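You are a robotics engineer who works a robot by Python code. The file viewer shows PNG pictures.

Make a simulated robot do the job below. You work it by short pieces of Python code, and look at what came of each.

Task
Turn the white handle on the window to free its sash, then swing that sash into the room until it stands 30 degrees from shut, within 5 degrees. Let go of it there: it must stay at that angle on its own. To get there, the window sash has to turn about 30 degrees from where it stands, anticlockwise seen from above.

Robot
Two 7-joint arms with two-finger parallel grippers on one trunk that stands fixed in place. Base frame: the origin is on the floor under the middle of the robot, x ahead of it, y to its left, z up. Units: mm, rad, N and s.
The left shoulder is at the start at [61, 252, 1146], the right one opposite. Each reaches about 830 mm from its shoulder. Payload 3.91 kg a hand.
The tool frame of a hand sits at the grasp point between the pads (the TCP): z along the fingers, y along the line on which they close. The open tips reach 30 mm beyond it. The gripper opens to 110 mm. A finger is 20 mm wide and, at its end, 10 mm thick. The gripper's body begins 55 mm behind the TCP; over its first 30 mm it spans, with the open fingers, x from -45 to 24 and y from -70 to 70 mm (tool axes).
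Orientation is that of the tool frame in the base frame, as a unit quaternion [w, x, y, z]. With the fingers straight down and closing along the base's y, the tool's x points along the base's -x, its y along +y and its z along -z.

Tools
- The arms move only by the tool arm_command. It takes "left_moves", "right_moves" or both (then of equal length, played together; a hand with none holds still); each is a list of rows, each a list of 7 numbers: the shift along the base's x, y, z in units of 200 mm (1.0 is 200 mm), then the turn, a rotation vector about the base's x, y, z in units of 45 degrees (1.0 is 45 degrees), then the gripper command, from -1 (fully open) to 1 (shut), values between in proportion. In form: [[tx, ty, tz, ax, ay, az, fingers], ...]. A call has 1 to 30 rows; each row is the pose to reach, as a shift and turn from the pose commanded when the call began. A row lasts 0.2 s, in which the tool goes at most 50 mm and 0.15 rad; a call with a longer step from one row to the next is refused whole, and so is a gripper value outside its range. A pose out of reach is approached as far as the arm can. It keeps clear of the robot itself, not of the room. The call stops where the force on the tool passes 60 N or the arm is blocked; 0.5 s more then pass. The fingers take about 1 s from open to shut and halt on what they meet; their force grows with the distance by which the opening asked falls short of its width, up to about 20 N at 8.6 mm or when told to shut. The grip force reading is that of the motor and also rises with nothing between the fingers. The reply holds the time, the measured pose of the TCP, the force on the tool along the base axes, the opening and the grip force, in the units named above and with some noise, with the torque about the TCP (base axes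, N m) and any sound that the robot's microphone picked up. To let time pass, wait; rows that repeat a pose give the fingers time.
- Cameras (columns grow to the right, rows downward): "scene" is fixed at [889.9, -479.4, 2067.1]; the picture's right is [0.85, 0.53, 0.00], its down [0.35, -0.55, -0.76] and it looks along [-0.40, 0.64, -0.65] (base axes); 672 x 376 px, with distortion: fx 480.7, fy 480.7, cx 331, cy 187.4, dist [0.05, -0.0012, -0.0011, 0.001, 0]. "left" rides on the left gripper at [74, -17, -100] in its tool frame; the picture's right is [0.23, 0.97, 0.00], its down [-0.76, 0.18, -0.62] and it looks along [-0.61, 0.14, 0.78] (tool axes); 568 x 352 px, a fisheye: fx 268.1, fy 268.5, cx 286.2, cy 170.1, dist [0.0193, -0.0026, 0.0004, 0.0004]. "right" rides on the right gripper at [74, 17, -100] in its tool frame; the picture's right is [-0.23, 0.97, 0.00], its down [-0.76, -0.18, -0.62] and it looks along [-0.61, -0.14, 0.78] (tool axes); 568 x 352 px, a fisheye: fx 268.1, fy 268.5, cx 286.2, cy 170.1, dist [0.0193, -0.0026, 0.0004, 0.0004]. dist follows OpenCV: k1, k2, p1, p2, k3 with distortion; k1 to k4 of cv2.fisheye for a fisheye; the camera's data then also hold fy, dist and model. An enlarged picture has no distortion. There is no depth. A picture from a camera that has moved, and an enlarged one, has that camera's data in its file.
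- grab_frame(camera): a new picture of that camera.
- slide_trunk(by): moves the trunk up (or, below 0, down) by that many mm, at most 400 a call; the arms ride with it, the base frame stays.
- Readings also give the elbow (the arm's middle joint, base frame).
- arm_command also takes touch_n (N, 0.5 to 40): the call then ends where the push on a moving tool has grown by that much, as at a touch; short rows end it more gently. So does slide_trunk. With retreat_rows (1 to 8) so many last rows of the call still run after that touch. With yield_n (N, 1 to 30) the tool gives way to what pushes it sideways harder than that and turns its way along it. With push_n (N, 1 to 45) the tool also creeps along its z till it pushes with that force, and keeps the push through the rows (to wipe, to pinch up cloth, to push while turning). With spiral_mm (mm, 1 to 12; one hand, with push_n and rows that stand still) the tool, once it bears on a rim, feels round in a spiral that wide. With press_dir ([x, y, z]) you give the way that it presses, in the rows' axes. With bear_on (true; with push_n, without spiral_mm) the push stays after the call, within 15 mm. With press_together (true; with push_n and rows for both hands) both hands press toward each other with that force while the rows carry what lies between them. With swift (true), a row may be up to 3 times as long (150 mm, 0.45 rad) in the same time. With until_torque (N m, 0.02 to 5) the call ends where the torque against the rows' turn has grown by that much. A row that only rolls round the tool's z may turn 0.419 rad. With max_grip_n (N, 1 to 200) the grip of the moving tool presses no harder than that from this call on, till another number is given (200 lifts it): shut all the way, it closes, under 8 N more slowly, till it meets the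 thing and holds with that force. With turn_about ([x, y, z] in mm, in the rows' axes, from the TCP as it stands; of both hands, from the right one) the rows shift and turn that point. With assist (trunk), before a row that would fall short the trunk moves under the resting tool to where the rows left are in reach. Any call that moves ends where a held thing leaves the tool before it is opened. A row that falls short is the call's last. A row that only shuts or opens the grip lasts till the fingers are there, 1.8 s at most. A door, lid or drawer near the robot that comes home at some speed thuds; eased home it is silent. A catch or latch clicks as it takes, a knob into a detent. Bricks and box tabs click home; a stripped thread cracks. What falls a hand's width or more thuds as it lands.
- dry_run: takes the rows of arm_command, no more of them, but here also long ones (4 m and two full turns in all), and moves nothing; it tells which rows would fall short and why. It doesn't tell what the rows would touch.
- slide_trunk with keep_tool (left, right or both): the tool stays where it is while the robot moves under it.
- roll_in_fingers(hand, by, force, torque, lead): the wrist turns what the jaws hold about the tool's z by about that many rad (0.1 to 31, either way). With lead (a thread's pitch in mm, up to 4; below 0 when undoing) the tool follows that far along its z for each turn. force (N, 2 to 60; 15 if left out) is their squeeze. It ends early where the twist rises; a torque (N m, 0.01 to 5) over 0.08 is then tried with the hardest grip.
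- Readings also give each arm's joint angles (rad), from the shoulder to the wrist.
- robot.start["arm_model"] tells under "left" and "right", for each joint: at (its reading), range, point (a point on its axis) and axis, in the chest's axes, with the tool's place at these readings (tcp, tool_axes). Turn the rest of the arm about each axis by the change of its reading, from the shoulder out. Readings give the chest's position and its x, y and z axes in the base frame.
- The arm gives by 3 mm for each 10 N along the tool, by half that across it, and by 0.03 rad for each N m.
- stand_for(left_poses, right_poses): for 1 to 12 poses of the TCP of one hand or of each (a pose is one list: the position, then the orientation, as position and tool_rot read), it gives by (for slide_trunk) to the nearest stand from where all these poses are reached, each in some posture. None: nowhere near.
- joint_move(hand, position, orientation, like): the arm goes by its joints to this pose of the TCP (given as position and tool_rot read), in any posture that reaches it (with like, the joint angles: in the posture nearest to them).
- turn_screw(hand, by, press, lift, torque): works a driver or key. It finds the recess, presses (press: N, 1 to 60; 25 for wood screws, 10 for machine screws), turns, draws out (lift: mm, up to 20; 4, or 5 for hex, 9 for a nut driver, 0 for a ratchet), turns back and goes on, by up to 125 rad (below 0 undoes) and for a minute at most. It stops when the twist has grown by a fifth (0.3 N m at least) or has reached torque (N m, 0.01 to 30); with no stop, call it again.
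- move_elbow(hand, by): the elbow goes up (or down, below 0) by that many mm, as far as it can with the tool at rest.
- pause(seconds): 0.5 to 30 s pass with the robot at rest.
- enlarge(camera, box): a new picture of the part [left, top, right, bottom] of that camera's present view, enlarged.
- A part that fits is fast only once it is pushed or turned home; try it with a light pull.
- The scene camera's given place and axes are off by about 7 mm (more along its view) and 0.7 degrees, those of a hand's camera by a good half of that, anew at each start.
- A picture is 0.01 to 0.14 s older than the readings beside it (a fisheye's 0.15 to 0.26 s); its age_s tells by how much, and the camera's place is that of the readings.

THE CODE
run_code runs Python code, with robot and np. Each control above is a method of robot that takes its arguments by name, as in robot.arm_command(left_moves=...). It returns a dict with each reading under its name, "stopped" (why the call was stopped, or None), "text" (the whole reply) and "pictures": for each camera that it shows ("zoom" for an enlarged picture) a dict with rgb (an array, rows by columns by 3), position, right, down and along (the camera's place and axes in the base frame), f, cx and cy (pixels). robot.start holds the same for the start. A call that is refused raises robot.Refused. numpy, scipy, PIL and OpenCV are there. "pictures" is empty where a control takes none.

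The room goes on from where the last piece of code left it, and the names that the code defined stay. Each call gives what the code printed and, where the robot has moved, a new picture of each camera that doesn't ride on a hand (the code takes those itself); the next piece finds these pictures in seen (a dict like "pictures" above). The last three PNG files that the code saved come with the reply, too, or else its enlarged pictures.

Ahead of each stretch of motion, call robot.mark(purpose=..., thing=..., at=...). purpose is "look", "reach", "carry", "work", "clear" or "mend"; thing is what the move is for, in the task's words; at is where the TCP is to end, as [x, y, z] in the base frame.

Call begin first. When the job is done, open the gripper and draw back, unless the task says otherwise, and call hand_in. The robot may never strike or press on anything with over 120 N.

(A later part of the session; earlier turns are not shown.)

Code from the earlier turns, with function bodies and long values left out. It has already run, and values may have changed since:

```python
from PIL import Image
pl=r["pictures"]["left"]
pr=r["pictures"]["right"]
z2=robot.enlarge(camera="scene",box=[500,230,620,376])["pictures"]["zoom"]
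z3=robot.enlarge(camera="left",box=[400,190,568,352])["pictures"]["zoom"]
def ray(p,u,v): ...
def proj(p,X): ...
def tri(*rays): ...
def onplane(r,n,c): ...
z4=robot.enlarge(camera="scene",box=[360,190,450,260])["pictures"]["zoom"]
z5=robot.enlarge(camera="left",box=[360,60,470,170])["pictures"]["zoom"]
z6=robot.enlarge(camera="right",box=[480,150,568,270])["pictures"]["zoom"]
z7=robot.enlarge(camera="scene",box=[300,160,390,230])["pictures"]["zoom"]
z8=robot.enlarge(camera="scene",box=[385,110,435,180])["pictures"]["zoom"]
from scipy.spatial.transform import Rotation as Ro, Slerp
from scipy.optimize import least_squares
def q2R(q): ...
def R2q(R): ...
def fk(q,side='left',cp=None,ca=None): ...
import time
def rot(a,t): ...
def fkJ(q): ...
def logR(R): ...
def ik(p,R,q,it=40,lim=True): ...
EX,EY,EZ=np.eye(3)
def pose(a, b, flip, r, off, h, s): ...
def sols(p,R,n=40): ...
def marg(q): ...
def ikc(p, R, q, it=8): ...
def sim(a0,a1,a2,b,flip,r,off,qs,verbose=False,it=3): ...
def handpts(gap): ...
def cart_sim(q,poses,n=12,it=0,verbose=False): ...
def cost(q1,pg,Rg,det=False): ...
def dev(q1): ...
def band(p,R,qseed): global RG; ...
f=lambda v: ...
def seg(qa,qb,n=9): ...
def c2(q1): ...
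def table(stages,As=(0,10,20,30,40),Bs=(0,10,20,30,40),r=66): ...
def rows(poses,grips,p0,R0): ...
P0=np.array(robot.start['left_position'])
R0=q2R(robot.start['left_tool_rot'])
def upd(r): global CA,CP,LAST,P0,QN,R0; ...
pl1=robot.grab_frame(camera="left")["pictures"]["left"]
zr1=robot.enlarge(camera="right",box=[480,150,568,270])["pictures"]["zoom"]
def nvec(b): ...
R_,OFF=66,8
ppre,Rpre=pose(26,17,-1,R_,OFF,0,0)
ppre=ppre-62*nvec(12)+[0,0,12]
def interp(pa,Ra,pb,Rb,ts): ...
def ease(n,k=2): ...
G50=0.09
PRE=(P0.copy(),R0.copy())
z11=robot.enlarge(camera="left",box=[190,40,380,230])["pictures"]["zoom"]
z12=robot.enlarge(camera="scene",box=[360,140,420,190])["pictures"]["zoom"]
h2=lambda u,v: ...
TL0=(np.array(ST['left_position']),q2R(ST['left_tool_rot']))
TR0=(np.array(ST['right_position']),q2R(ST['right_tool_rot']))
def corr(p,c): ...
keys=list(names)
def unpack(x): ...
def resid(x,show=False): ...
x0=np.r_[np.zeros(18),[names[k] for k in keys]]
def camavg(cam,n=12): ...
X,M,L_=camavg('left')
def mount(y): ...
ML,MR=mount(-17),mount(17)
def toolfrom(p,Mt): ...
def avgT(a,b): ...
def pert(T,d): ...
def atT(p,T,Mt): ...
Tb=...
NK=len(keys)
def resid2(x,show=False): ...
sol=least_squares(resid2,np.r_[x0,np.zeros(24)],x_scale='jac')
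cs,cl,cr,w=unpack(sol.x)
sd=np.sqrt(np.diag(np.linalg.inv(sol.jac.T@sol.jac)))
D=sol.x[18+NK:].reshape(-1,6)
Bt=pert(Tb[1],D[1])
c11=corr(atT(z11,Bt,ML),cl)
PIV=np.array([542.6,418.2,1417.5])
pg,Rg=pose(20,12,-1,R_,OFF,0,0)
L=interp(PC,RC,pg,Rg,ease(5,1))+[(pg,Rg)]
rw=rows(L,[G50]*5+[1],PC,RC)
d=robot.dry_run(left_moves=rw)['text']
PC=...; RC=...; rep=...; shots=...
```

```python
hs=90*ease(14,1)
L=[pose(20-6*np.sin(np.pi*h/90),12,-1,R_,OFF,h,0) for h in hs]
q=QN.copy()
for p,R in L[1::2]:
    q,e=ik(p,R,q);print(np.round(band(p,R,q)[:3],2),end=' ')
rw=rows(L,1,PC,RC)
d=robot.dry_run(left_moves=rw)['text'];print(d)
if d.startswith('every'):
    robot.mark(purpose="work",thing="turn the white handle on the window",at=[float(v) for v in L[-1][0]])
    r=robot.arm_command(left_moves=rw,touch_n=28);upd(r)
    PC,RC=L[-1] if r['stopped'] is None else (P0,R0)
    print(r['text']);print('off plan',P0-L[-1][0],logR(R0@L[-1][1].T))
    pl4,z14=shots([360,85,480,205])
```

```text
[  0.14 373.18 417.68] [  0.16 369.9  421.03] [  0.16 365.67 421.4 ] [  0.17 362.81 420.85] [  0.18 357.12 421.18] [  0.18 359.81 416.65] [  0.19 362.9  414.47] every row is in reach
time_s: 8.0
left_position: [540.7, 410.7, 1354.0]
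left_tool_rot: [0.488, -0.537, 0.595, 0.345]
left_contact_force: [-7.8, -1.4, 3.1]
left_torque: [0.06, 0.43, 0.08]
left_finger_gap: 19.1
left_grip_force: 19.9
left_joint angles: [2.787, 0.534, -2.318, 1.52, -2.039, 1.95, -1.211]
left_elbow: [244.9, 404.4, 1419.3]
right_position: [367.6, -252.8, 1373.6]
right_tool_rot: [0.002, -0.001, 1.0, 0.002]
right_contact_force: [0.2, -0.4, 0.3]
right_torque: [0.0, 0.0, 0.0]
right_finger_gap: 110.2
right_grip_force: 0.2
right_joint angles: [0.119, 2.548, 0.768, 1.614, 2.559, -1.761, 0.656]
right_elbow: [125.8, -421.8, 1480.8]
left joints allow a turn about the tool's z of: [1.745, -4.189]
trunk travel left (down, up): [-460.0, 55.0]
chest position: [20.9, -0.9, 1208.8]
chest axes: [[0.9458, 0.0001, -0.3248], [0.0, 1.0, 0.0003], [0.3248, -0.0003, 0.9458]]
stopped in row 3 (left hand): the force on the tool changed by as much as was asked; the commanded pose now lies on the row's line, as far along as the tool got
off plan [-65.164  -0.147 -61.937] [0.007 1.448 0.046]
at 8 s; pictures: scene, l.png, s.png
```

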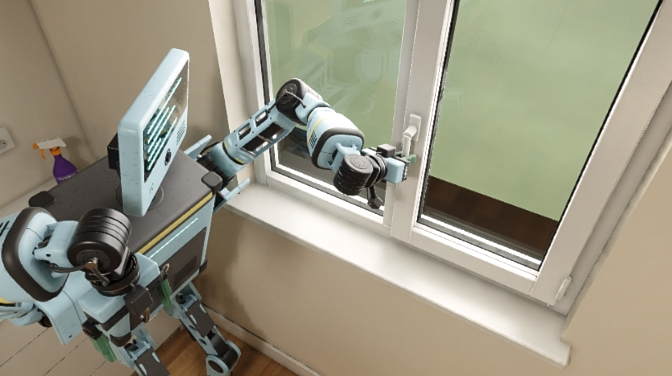

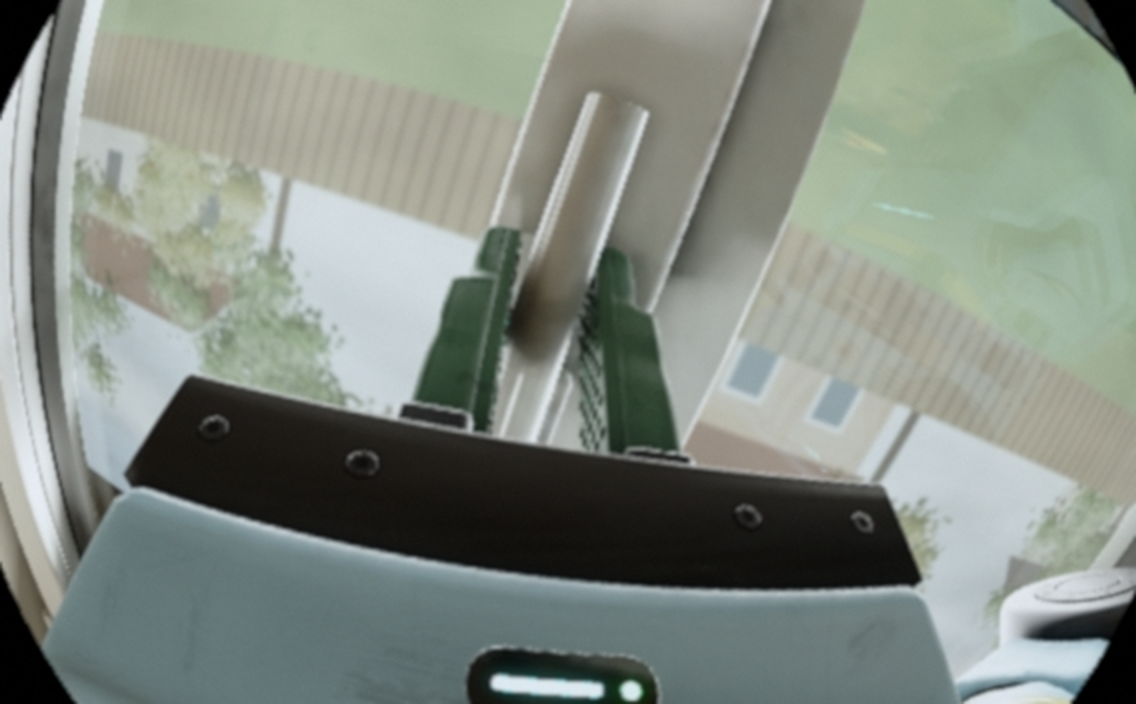

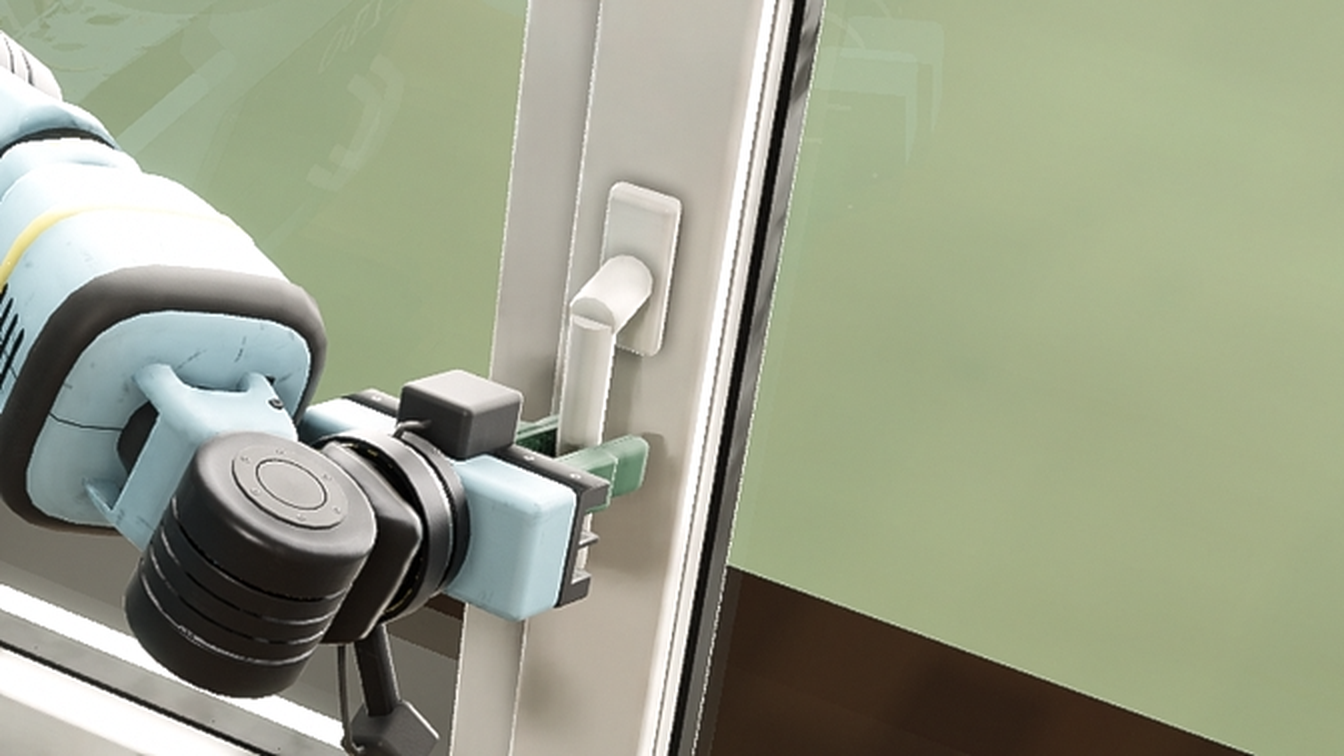

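```python
z15=robot.enlarge(camera="scene",box=[385,110,435,180])["pictures"]["zoom"]
a=z8['rgb'][:,240:440];b=z15['rgb'][:,240:440]
dd=np.clip(128+3*(a.astype(int)-b),0,255).astype(np.uint8)
Image.fromarray(np.hstack([a,b,dd])).resize((1500,945),Image.LANCZOS).save('cmp.png')
z16=robot.enlarge(camera="left",box=[200,20,410,230])["pictures"]["zoom"]
Image.fromarray(z16['rgb']).resize((1136,1136),Image.LANCZOS).save('z16.png')
```

```text
at 8 s; pictures: cmp.png, z16.png
```

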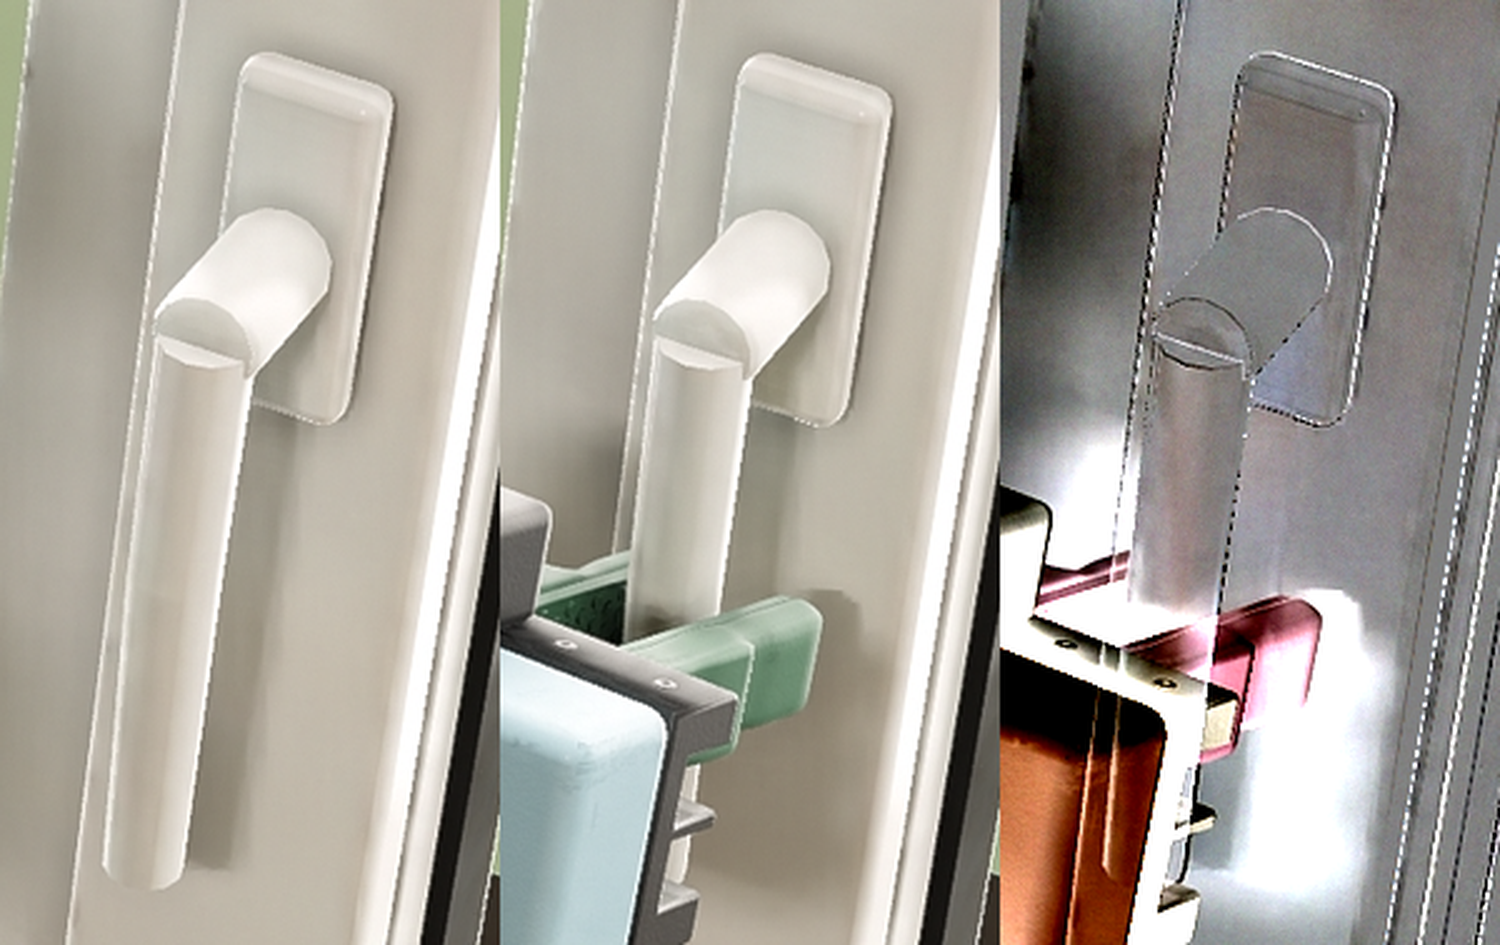

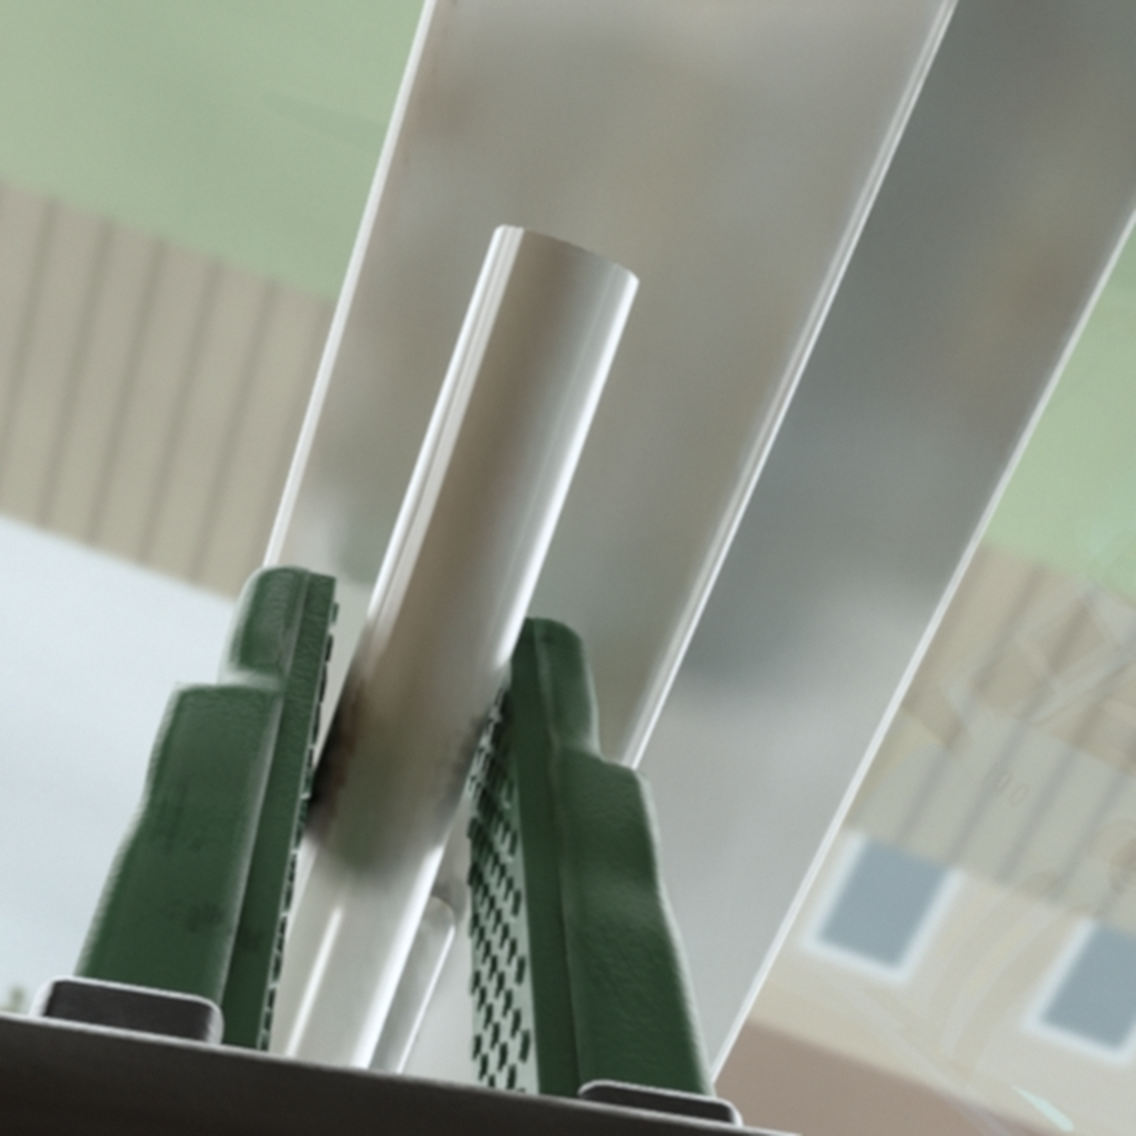

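```python
def table2(stages,As,Bs,r=66):
    for h,s in stages:
        print('h',h,'s',s,'b=',Bs)
        for a in As:
            row=''
            for b in Bs:
                qsd=np.array([2.8,0.5,-2.3,1.6,-2.0,1.9,-1.3]);qsd[6]+=np.radians(h)
                o=band(*pose(a,b,-1,r,8,h,s),qsd);row+=('  %4.2f %3.0f-%3.0f %4.1f'%(o[:3]+(o[3][6],))) if o else '          -        '
            print('  a %3d'%a,row)
table2(((-15,0),(-30,0),(-60,0),(-90,0)),(20,10,0,-10,-20,-30),(-20,-10,0,12,24,36))
```

```text
h -15 s 0 b= (-20, -10, 0, 12, 24, 36)
  a  20           -                  -          0.00 345-345 -1.5  0.09 367-392 -1.6  0.10 408-441 -1.7  0.15 451-478 -1.8
  a  10           -                  -                  -          0.08 370-397 -1.5  0.10 412-448 -1.6  0.15 458-489 -1.7
  a   0           -                  -                  -          0.04 379-396 -1.5  0.09 416-452 -1.6  0.15 465-499 -1.7
  a -10           -                  -                  -                  -          0.09 420-457 -1.5  0.16 466-509 -1.7
  a -20           -                  -                  -                  -          0.06 434-459 -1.5  0.10 465-500 -1.6
  a -30           -                  -                  -                  -          0.01 448-448 -1.5          -        
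h -30 s 0 b= (-20, -10, 0, 12, 24, 36)
  a  20           -                  -                  -          0.04 362-372 -1.8  0.06 395-417 -1.9  0.08 436-457 -2.0
  a  10           -                  -                  -          0.05 371-382 -1.8  0.06 411-433 -1.9  0.09 454-474 -2.0
  a   0           -                  -                  -          0.04 380-391 -1.7  0.06 427-448 -1.8  0.12 467-491 -1.9
  a -10           -                  -                  -          0.02 395-401 -1.7  0.06 438-463 -1.8  0.14 479-507 -1.9
  a -20           -                  -                  -                  -          0.07 449-481 -1.8  0.17 491-521 -1.9
  a -30           -                  -                  -                  -          0.08 459-490 -1.8  0.06 502-520 -1.8
h -60 s 0 b= (-20, -10, 0, 12, 24, 36)
  a  20           -                  -                  -                  -                  -                  -        
  a  10           -                  -                  -                  -                  -          0.00 417-417 -2.4
  a   0           -                  -                  -                  -                  -          0.02 447-450 -2.4
  a -10           -                  -                  -                  -          0.01 449-449 -2.4  0.05 471-478 -2.4
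  a -20           -                  -                  -                  -          0.05 475-483 -2.4  0.10 493-504 -2.5
  a -30           -                  -                  -          0.03 478-491 -2.5  0.10 497-515 -2.5  0.17 514-525 -2.5
h -90 s 0 b= (-20, -10, 0, 12, 24, 36)
  a  20           -                  -                  -                  -                  -                  -        
  a  10           -                  -                  -                  -                  -                  -        
  a   0           -                  -                  -                  -                  -                  -        
  a -10           -                  -                  -                  -                  -                  -        
  a -20           -                  -                  -                  -                  -                  -        
  a -30           -                  -                  -                  -          0.00 479-479 -3.0  0.04 480-486 -3.0
at 8 s; pictures: none, as the robot has not moved
```

```python
PC=np.array([544.0,411.2,1353.8]);RC=rot(EY,-0.013)@R0
L=[pose(a,b,-1,R_,OFF,h,0) for a,b,h in ((18.5,12,0),(18,12.5,-6),(17,13,-13),(16,14,-20),(15,15,-25))]
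rw=rows(L,1,PC,RC)
d=robot.dry_run(left_moves=rw)['text'];print(d)
if d.startswith('every'):
    robot.mark(purpose="work",thing="turn the white handle on the window",at=[float(v) for v in L[-1][0]])
    r=robot.arm_command(left_moves=rw,touch_n=30);upd(r)
    PC,RC=L[-1] if r['stopped'] is None else (P0,R0)
    print(r['text']);print('off plan',P0-L[-1][0],logR(R0@L[-1][1].T))
    pl4,z14=shots([360,85,480,205])
```

```text
every row is in reach
time_s: 9.5
left_position: [542.1, 410.4, 1354.4]
left_tool_rot: [0.421, -0.465, 0.67, 0.397]
left_contact_force: [10.0, 2.1, -1.2]
left_torque: [-0.1, -0.48, -0.1]
left_finger_gap: 19.7
left_grip_force: 19.9
left_joint angles: [2.812, 0.531, -2.328, 1.511, -1.981, 1.943, -1.477]
left_elbow: [241.7, 403.5, 1424.7]
right_position: [371.8, -252.1, 1372.7]
right_tool_rot: [0.0, -0.001, 1.0, 0.0]
right_contact_force: [1.0, -0.4, -0.8]
right_torque: [0.02, 0.0, 0.0]
right_finger_gap: 110.2
right_grip_force: 0.1
right_joint angles: [0.119, 2.548, 0.77, 1.614, 2.559, -1.763, 0.656]
right_elbow: [124.6, -422.3, 1480.7]
left joints allow a turn about the tool's z of: [1.571, -4.363]
trunk travel left (down, up): [-459.0, 55.0]
chest position: [25.3, -0.9, 1209.7]
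chest axes: [[0.9446, -0.0001, -0.3282], [0.0, 1.0, -0.0003], [0.3282, 0.0003, 0.9446]]
stopped in row 4 (left hand): the force on the tool changed by as much as was asked; the commanded pose now lies on the row's line, as far along as the tool got
off plan [28.33  -0.336 -6.005] [-0.036 -0.28   0.018]
at 10 s; pictures: scene, l.png, s.png
```

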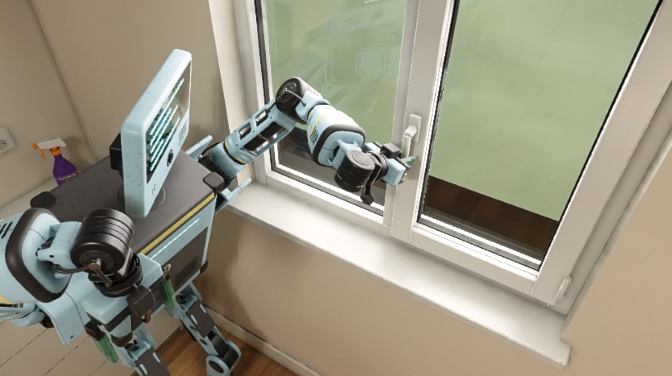

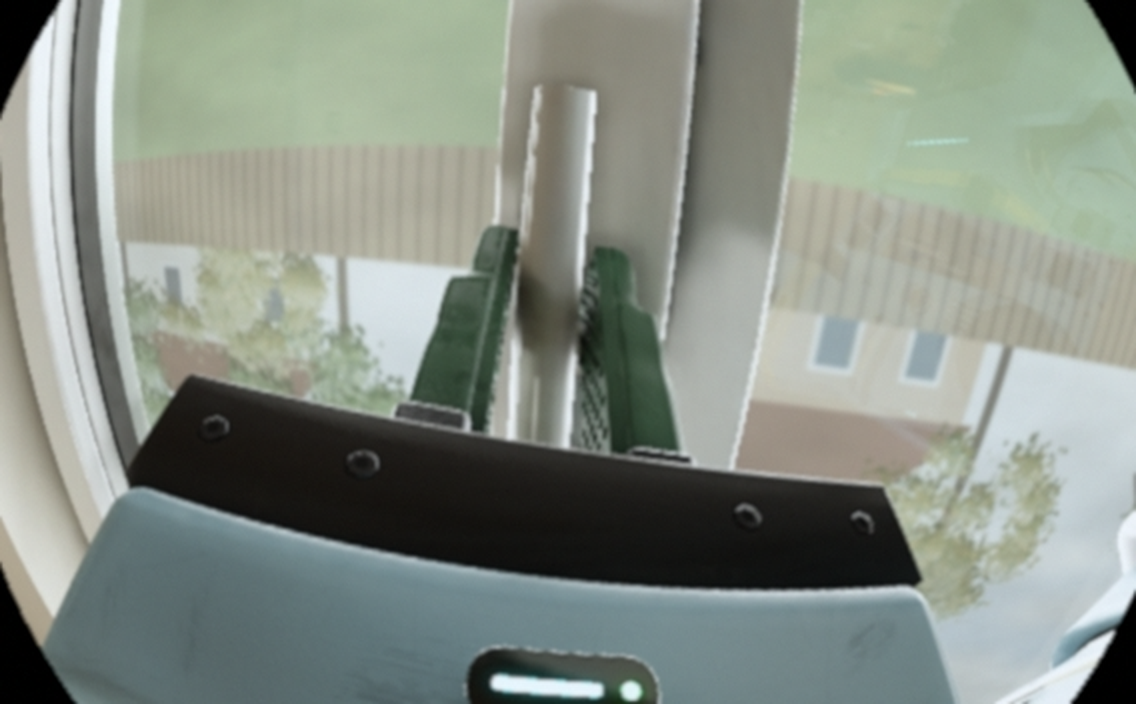

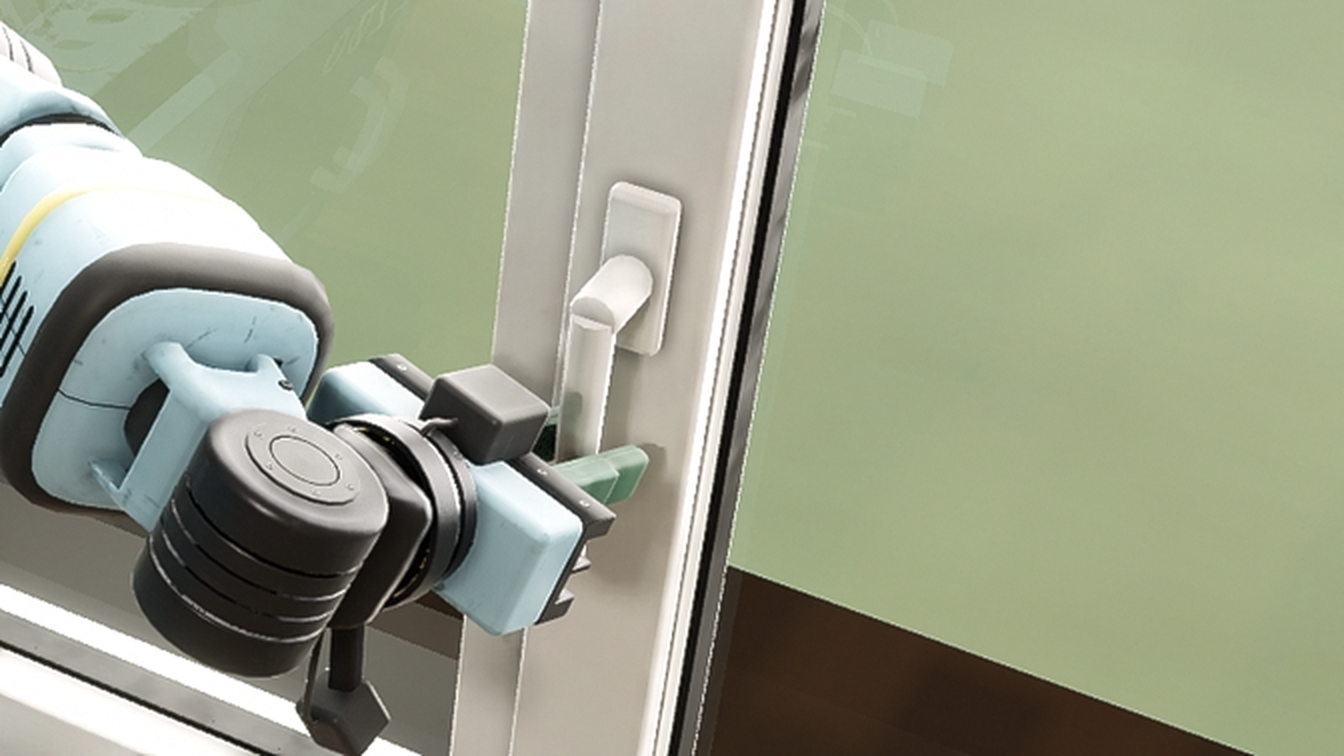

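```python
z17=robot.enlarge(camera="scene",box=[385,110,435,180])["pictures"]["zoom"]
from scipy.ndimage import gaussian_filter1d
def edge(z,rowsr,x0f,sgn):
    g=z['rgb'].astype(float).mean(2);out=[]
    for v in rowsr:
        x0=int(x0f(v));d=sgn*gaussian_filter1d(g[v],0.8,order=1);i=x0-4+np.argmax(d[x0-4:x0+5]);out.append(i+0.5*(d[i-1]-d[i+1])/(d[i-1]-2*d[i]+d[i+1]))
    return np.mean(out)
for n,z in (('start',z8),('after +',z15),('after -',z17)):
    f=lambda v:340-(v-152)*27/196
    print(n,[round(edge(z,rr,f,-1),2) for rr in (range(155,175),range(210,235),range(335,346))],'plate',round(edge(z,range(60,150),lambda v:397-(v-45)*18/118,-1),2))
z18=robot.enlarge(camera="scene",box=[398,110,430,146])["pictures"]["zoom"]
g=z18['rgb'].astype(float);g=np.clip((g-150)*2.4,0,255).astype(np.uint8)
Image.fromarray(g).resize((1344,756),Image.LANCZOS).save('z18.png')
z19=robot.enlarge(camera="scene",box=[380,0,672,170])["pictures"]["zoom"];Image.fromarray(z19['rgb']).resize((1344,756),Image.LANCZOS).save('z19.png')
prr=robot.grab_frame(camera="right")["pictures"]["right"]
Image.fromarray(np.hstack([z['rgb'][:,240:440] for z in (z8,z15,z17)])).resize((1500,945),Image.LANCZOS).save('cmp.png')
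```

```text
start [np.float64(338.91), np.float64(330.0), np.float64(313.88)] plate 387.61
after + [np.float64(338.82), np.float64(330.39), np.float64(315.22)] plate 387.23
after - [np.float64(338.59), np.float64(329.77), np.float64(314.42)] plate 387.29
at 10 s; pictures: z18.png, z19.png, cmp.png
```

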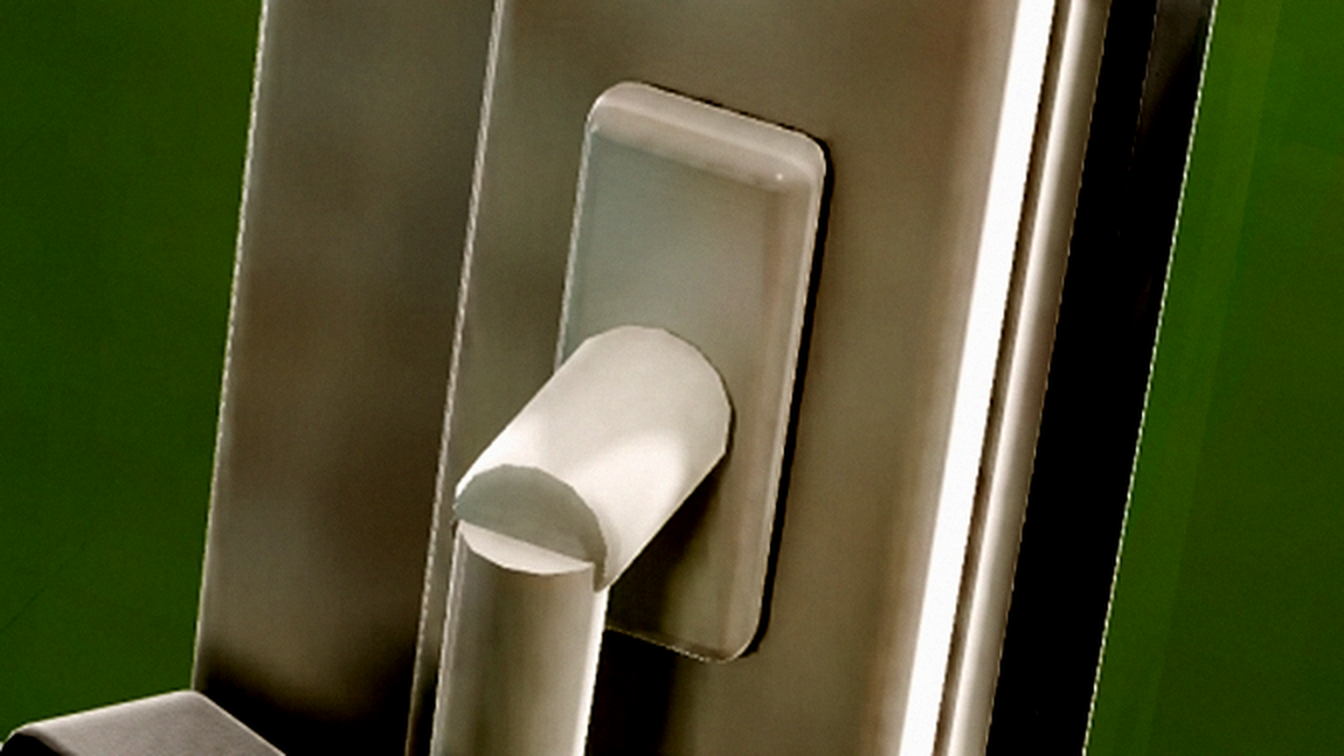

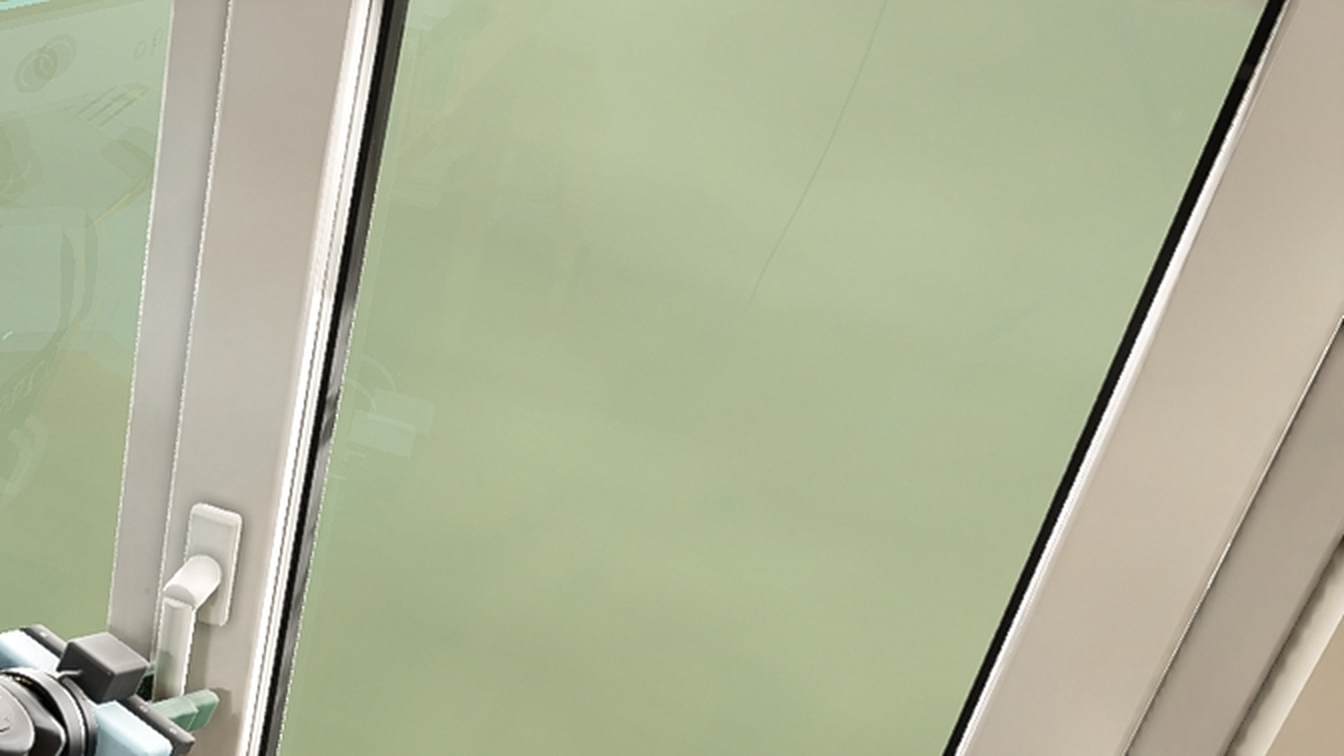

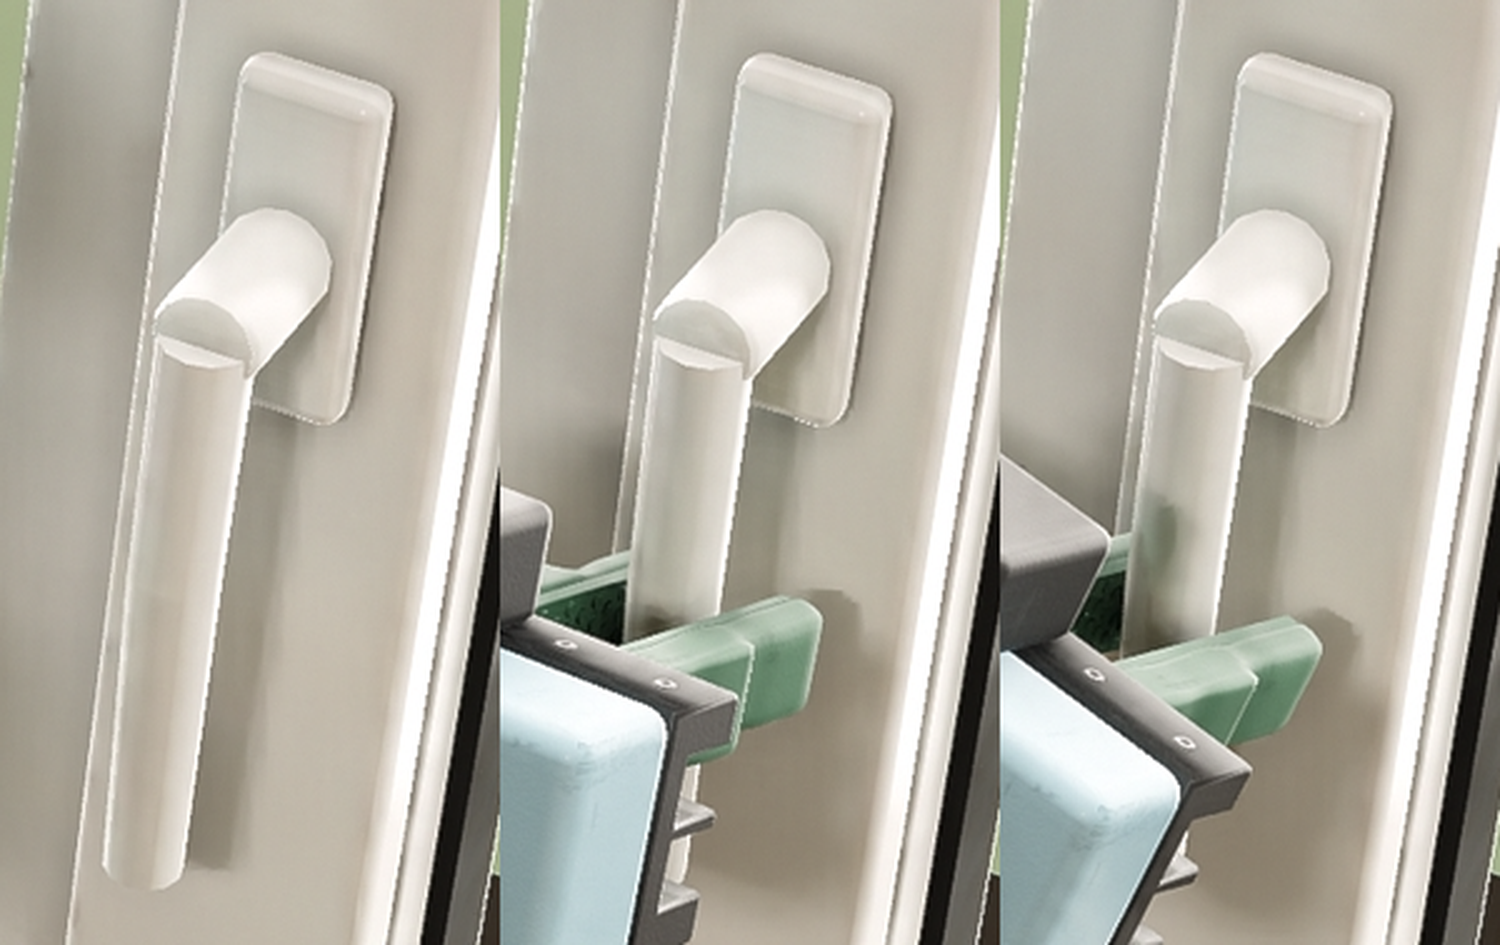

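```python
table2(((0,0),(20,0),(45,0),(70,0),(95,0)),(10,15,20,25),(4,8,12,16),r=101)
```

```text
h 0 s 0 b= (4, 8, 12, 16)
  a  10   0.03 361-373 -1.1  0.05 370-387 -1.1  0.08 379-405 -1.2  0.10 388-424 -1.2
  a  15   0.05 361-382 -1.2  0.08 370-396 -1.2  0.10 378-414 -1.2  0.12 388-431 -1.2
  a  20   0.08 361-387 -1.2  0.10 370-404 -1.2  0.12 378-417 -1.2  0.13 387-433 -1.3
  a  25   0.10 367-395 -1.2  0.12 370-408 -1.2  0.13 378-424 -1.2  0.15 387-439 -1.3
h 20 s 0 b= (4, 8, 12, 16)
  a  10   0.07 353-377 -0.9  0.10 360-394 -0.9  0.12 368-410 -0.9  0.13 376-426 -0.9
  a  15   0.11 356-388 -0.9  0.14 363-404 -0.9  0.15 371-419 -0.9  0.16 379-436 -0.9
  a  20   0.14 359-401 -0.9  0.17 367-416 -0.9  0.18 375-430 -0.9  0.19 382-443 -1.0
  a  25   0.18 363-411 -0.9  0.20 370-424 -1.0  0.21 378-437 -1.0  0.21 386-451 -1.0
h 45 s 0 b= (4, 8, 12, 16)
  a  10   0.13 332-377 -0.6  0.14 344-391 -0.6  0.15 350-405 -0.6  0.16 361-419 -0.6
  a  15   0.17 339-395 -0.6  0.18 350-407 -0.6  0.20 356-421 -0.6  0.20 367-430 -0.6
  a  20   0.22 346-409 -0.6  0.22 357-421 -0.6  0.23 363-431 -0.6  0.25 374-439 -0.6
  a  25   0.26 359-420 -0.6  0.26 364-430 -0.6  0.27 370-438 -0.6  0.28 381-447 -0.7
h 70 s 0 b= (4, 8, 12, 16)
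  a  10   0.18 316-367 -0.3  0.19 320-374 -0.3  0.18 329-378 -0.3  0.17 336-383 -0.3
  a  15   0.22 327-383 -0.3  0.22 335-389 -0.3  0.22 343-395 -0.3  0.22 345-399 -0.3
  a  20   0.27 337-399 -0.3  0.26 345-405 -0.3  0.26 352-410 -0.3  0.25 360-413 -0.3
  a  25   0.30 352-413 -0.3  0.31 354-419 -0.3  0.31 361-424 -0.3  0.28 369-428 -0.3
h 95 s 0 b= (4, 8, 12, 16)
  a  10   0.22 303-342  0.0  0.21 303-345  0.0  0.20 308-346  0.1  0.18 312-347  0.0
  a  15   0.24 316-364  0.1  0.24 320-366  0.1  0.22 324-366  0.0  0.21 328-366  0.1
  a  20   0.28 332-384  0.1  0.26 336-385  0.1  0.24 339-382  0.1  0.19 343-381  0.1
  a  25   0.30 348-401  0.1  0.27 351-402  0.1  0.23 354-399  0.1  0.19 358-398  0.1
at 10 s; pictures: none, as the robot has not moved
```

```python
PC=np.array([537.0,410.3,1354.4]);RC=rot(EY,0.014)@R0
R2=101
pg,Rg=pose(16,11,-1,R2,OFF,0,0)
G40=1-40/55
L=[(PC,RC)]+interp(PC,RC,pg,Rg,ease(3,1))
rw=rows(L,G40,PC,RC)
d=robot.dry_run(left_moves=rw)['text'];print(d)
if d.startswith('every'):
    robot.mark(purpose="reach",thing="end of the white handle, for more leverage",at=[float(v) for v in pg])
    r=robot.arm_command(left_moves=rw);upd(r);PC,RC=pg,Rg;rep(r)
    pl5,z20=shots([360,100,480,220]);T5=toolfrom(pl5,ML);print(T5[0]-pg,logR(T5[1]@Rg.T),fkJ(QN)[0]-pg)
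```

```text
every row is in reach
{'stopped': None, 'time_s': 12.3, 'left_position': [542.5, 411.9, 1320.2], 'left_tool_rot': [0.463, -0.509, 0.613, 0.389], 'left_contact_force': [0.2, 0.6, -0.2], 'left_torque': [-0.02, 0.02, 0.0], 'left_finger_gap': 39.7, 'left_grip_force': 0.1, 'left_joint angles': [2.745, 0.536, -2.346, 1.567, -2.035, 1.977, -1.232], 'left_elbow': [256.8, 403.8, 1412.1], 'chest position': [23.8, -0.3, 1210.9]}
off plan [1.367 1.249 1.495] [0.008 0.004 0.011]
[-1.038 -0.486  1.902] [0.007 0.002 0.011] [ 0.792 -0.152  2.385]
at 12 s; pictures: scene, l.png, s.png
```

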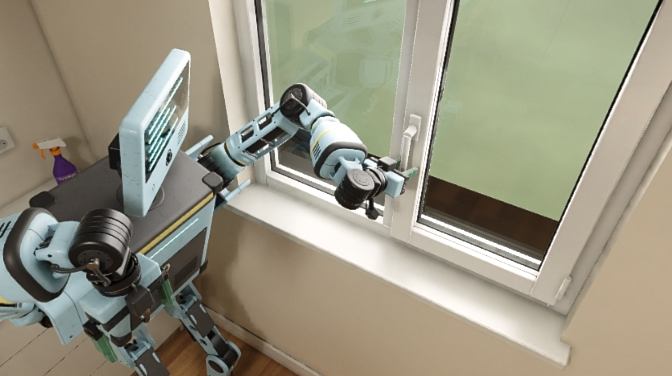

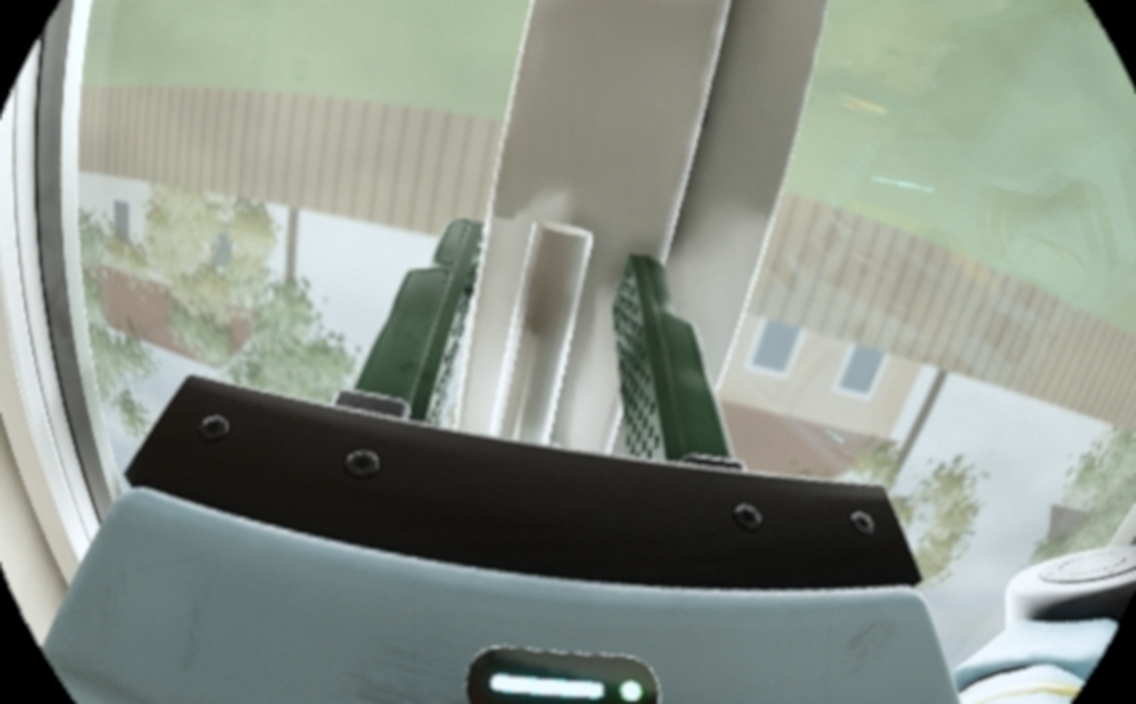

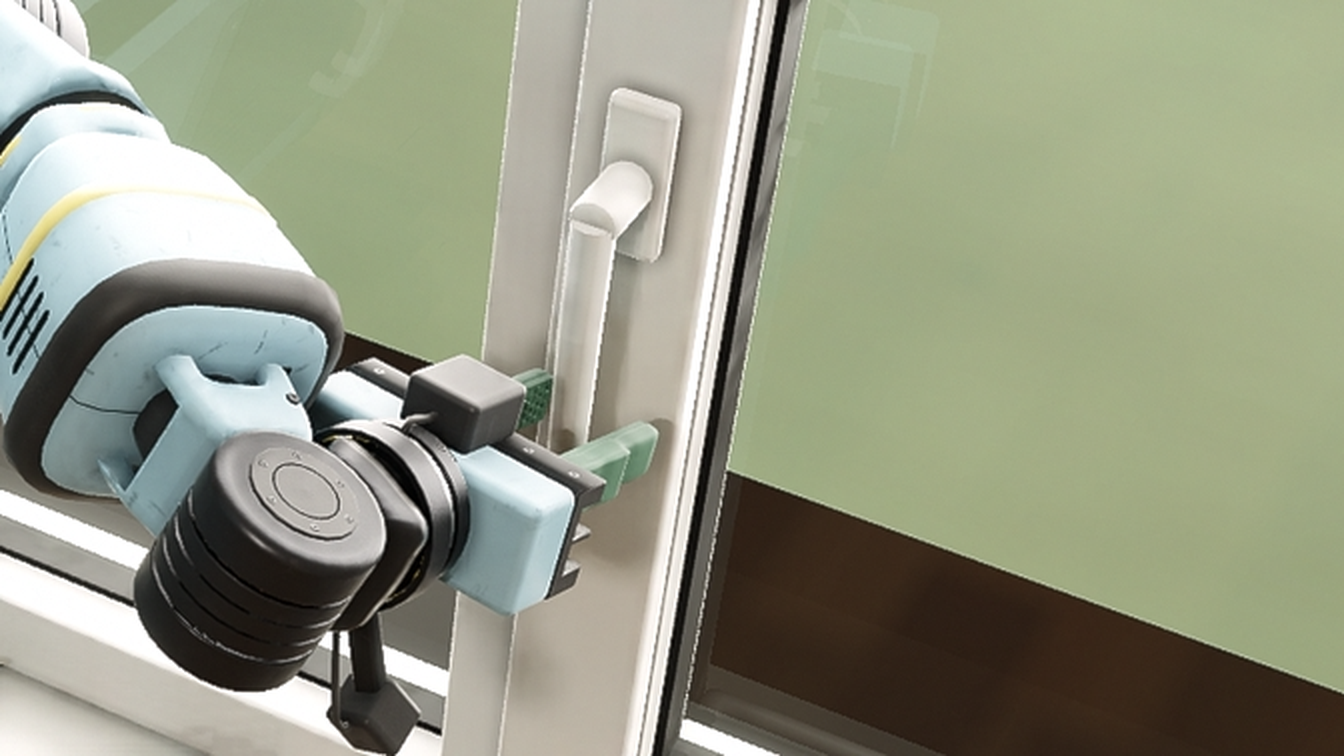

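```python
PC=pg+[0.4,0.2,1.9];RC=Ro.from_rotvec([0.007,0.003,0.011]).as_matrix()@Rg
robot.mark(purpose="reach",thing="end of the white handle, for more leverage",at=[float(v) for v in PC])
r=robot.arm_command(left_moves=[[0,0,0,0,0,0,1]]);upd(r);rep(r)
hs=90*ease(14,1)
L=[(pose(16,11,-1,100,OFF,h,0)[0]+[0,1.2,0],pose(16,11,-1,100,OFF,h-min(h*0.5,4),0)[1]) for h in hs]
rw=rows(L,1,PC,RC)
d=robot.dry_run(left_moves=rw)['text'];print(d)
if d.startswith('every') and 12<r['left_finger_gap']<19:
    robot.mark(purpose="work",thing="turn the white handle on the window",at=[float(v) for v in L[-1][0]])
    r=robot.arm_command(left_moves=rw,touch_n=36);upd(r)
    PC,RC=L[-1] if r['stopped'] is None else (P0,R0)
    print(r['text']);print('off plan',P0-L[-1][0],logR(R0@L[-1][1].T))
    Gp=P0+OFF*R0[:,2]-PIV;print('handle angle',np.degrees(np.arctan2(Gp[0],-Gp[2])),np.hypot(Gp[0],Gp[2]))
    pl4,z14=shots([360,85,480,205])
```

```text
{'stopped': None, 'time_s': 13.0, 'left_position': [541.5, 411.0, 1320.0], 'left_tool_rot': [0.463, -0.511, 0.614, 0.385], 'left_contact_force': [2.0, 1.4, 0.7], 'left_mean force': [1.14, 0.08, 0.07], 'left_torque': [0.03, -0.02, -0.04], 'left_finger_gap': 16.6, 'left_grip_force': 19.7, 'left_joint angles': [2.745, 0.538, -2.342, 1.567, -2.032, 1.976, -1.229], 'left_elbow': [256.8, 403.8, 1412.1], 'chest position': [24.2, -0.2, 1210.8]}
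off plan [-0.033  0.149 -0.605] [-0.007 -0.003 -0.002]
every row is in reach
time_s: 19.6
left_position: [641.3, 412.0, 1404.5]
left_tool_rot: [0.752, -0.641, 0.144, -0.056]
left_contact_force: [-6.7, -3.0, -24.6]
left_torque: [-0.31, 0.5, 0.04]
left_finger_gap: 16.5
left_grip_force: 20.4
left_joint angles: [2.55, 0.405, -2.248, 1.143, -2.581, 1.792, -0.117]
left_elbow: [306.5, 359.2, 1377.7]
right_position: [369.7, -251.6, 1374.2]
right_tool_rot: [0.001, -0.001, 1.0, 0.0]
right_contact_force: [-0.3, -0.6, 0.0]
right_torque: [0.01, 0.04, 0.01]
right_finger_gap: 110.2
right_grip_force: 0.1
right_joint angles: [0.119, 2.548, 0.77, 1.614, 2.559, -1.763, 0.656]
right_elbow: [125.8, -421.8, 1483.5]
left joints allow a turn about the tool's z of: [2.967, -3.142]
trunk travel left (down, up): [-460.0, 55.0]
chest position: [23.9, 0.6, 1210.2]
chest axes: [[0.945, -0.0002, -0.3272], [0.0, 1.0, -0.0005], [0.3272, 0.0004, 0.945]]
off plan [  0.905   0.149 -11.533] [-0.019  0.032  0.004]
handle angle 83.27841526541157 101.70541056013643
at 20 s; pictures: scene, l.png, s.png
```

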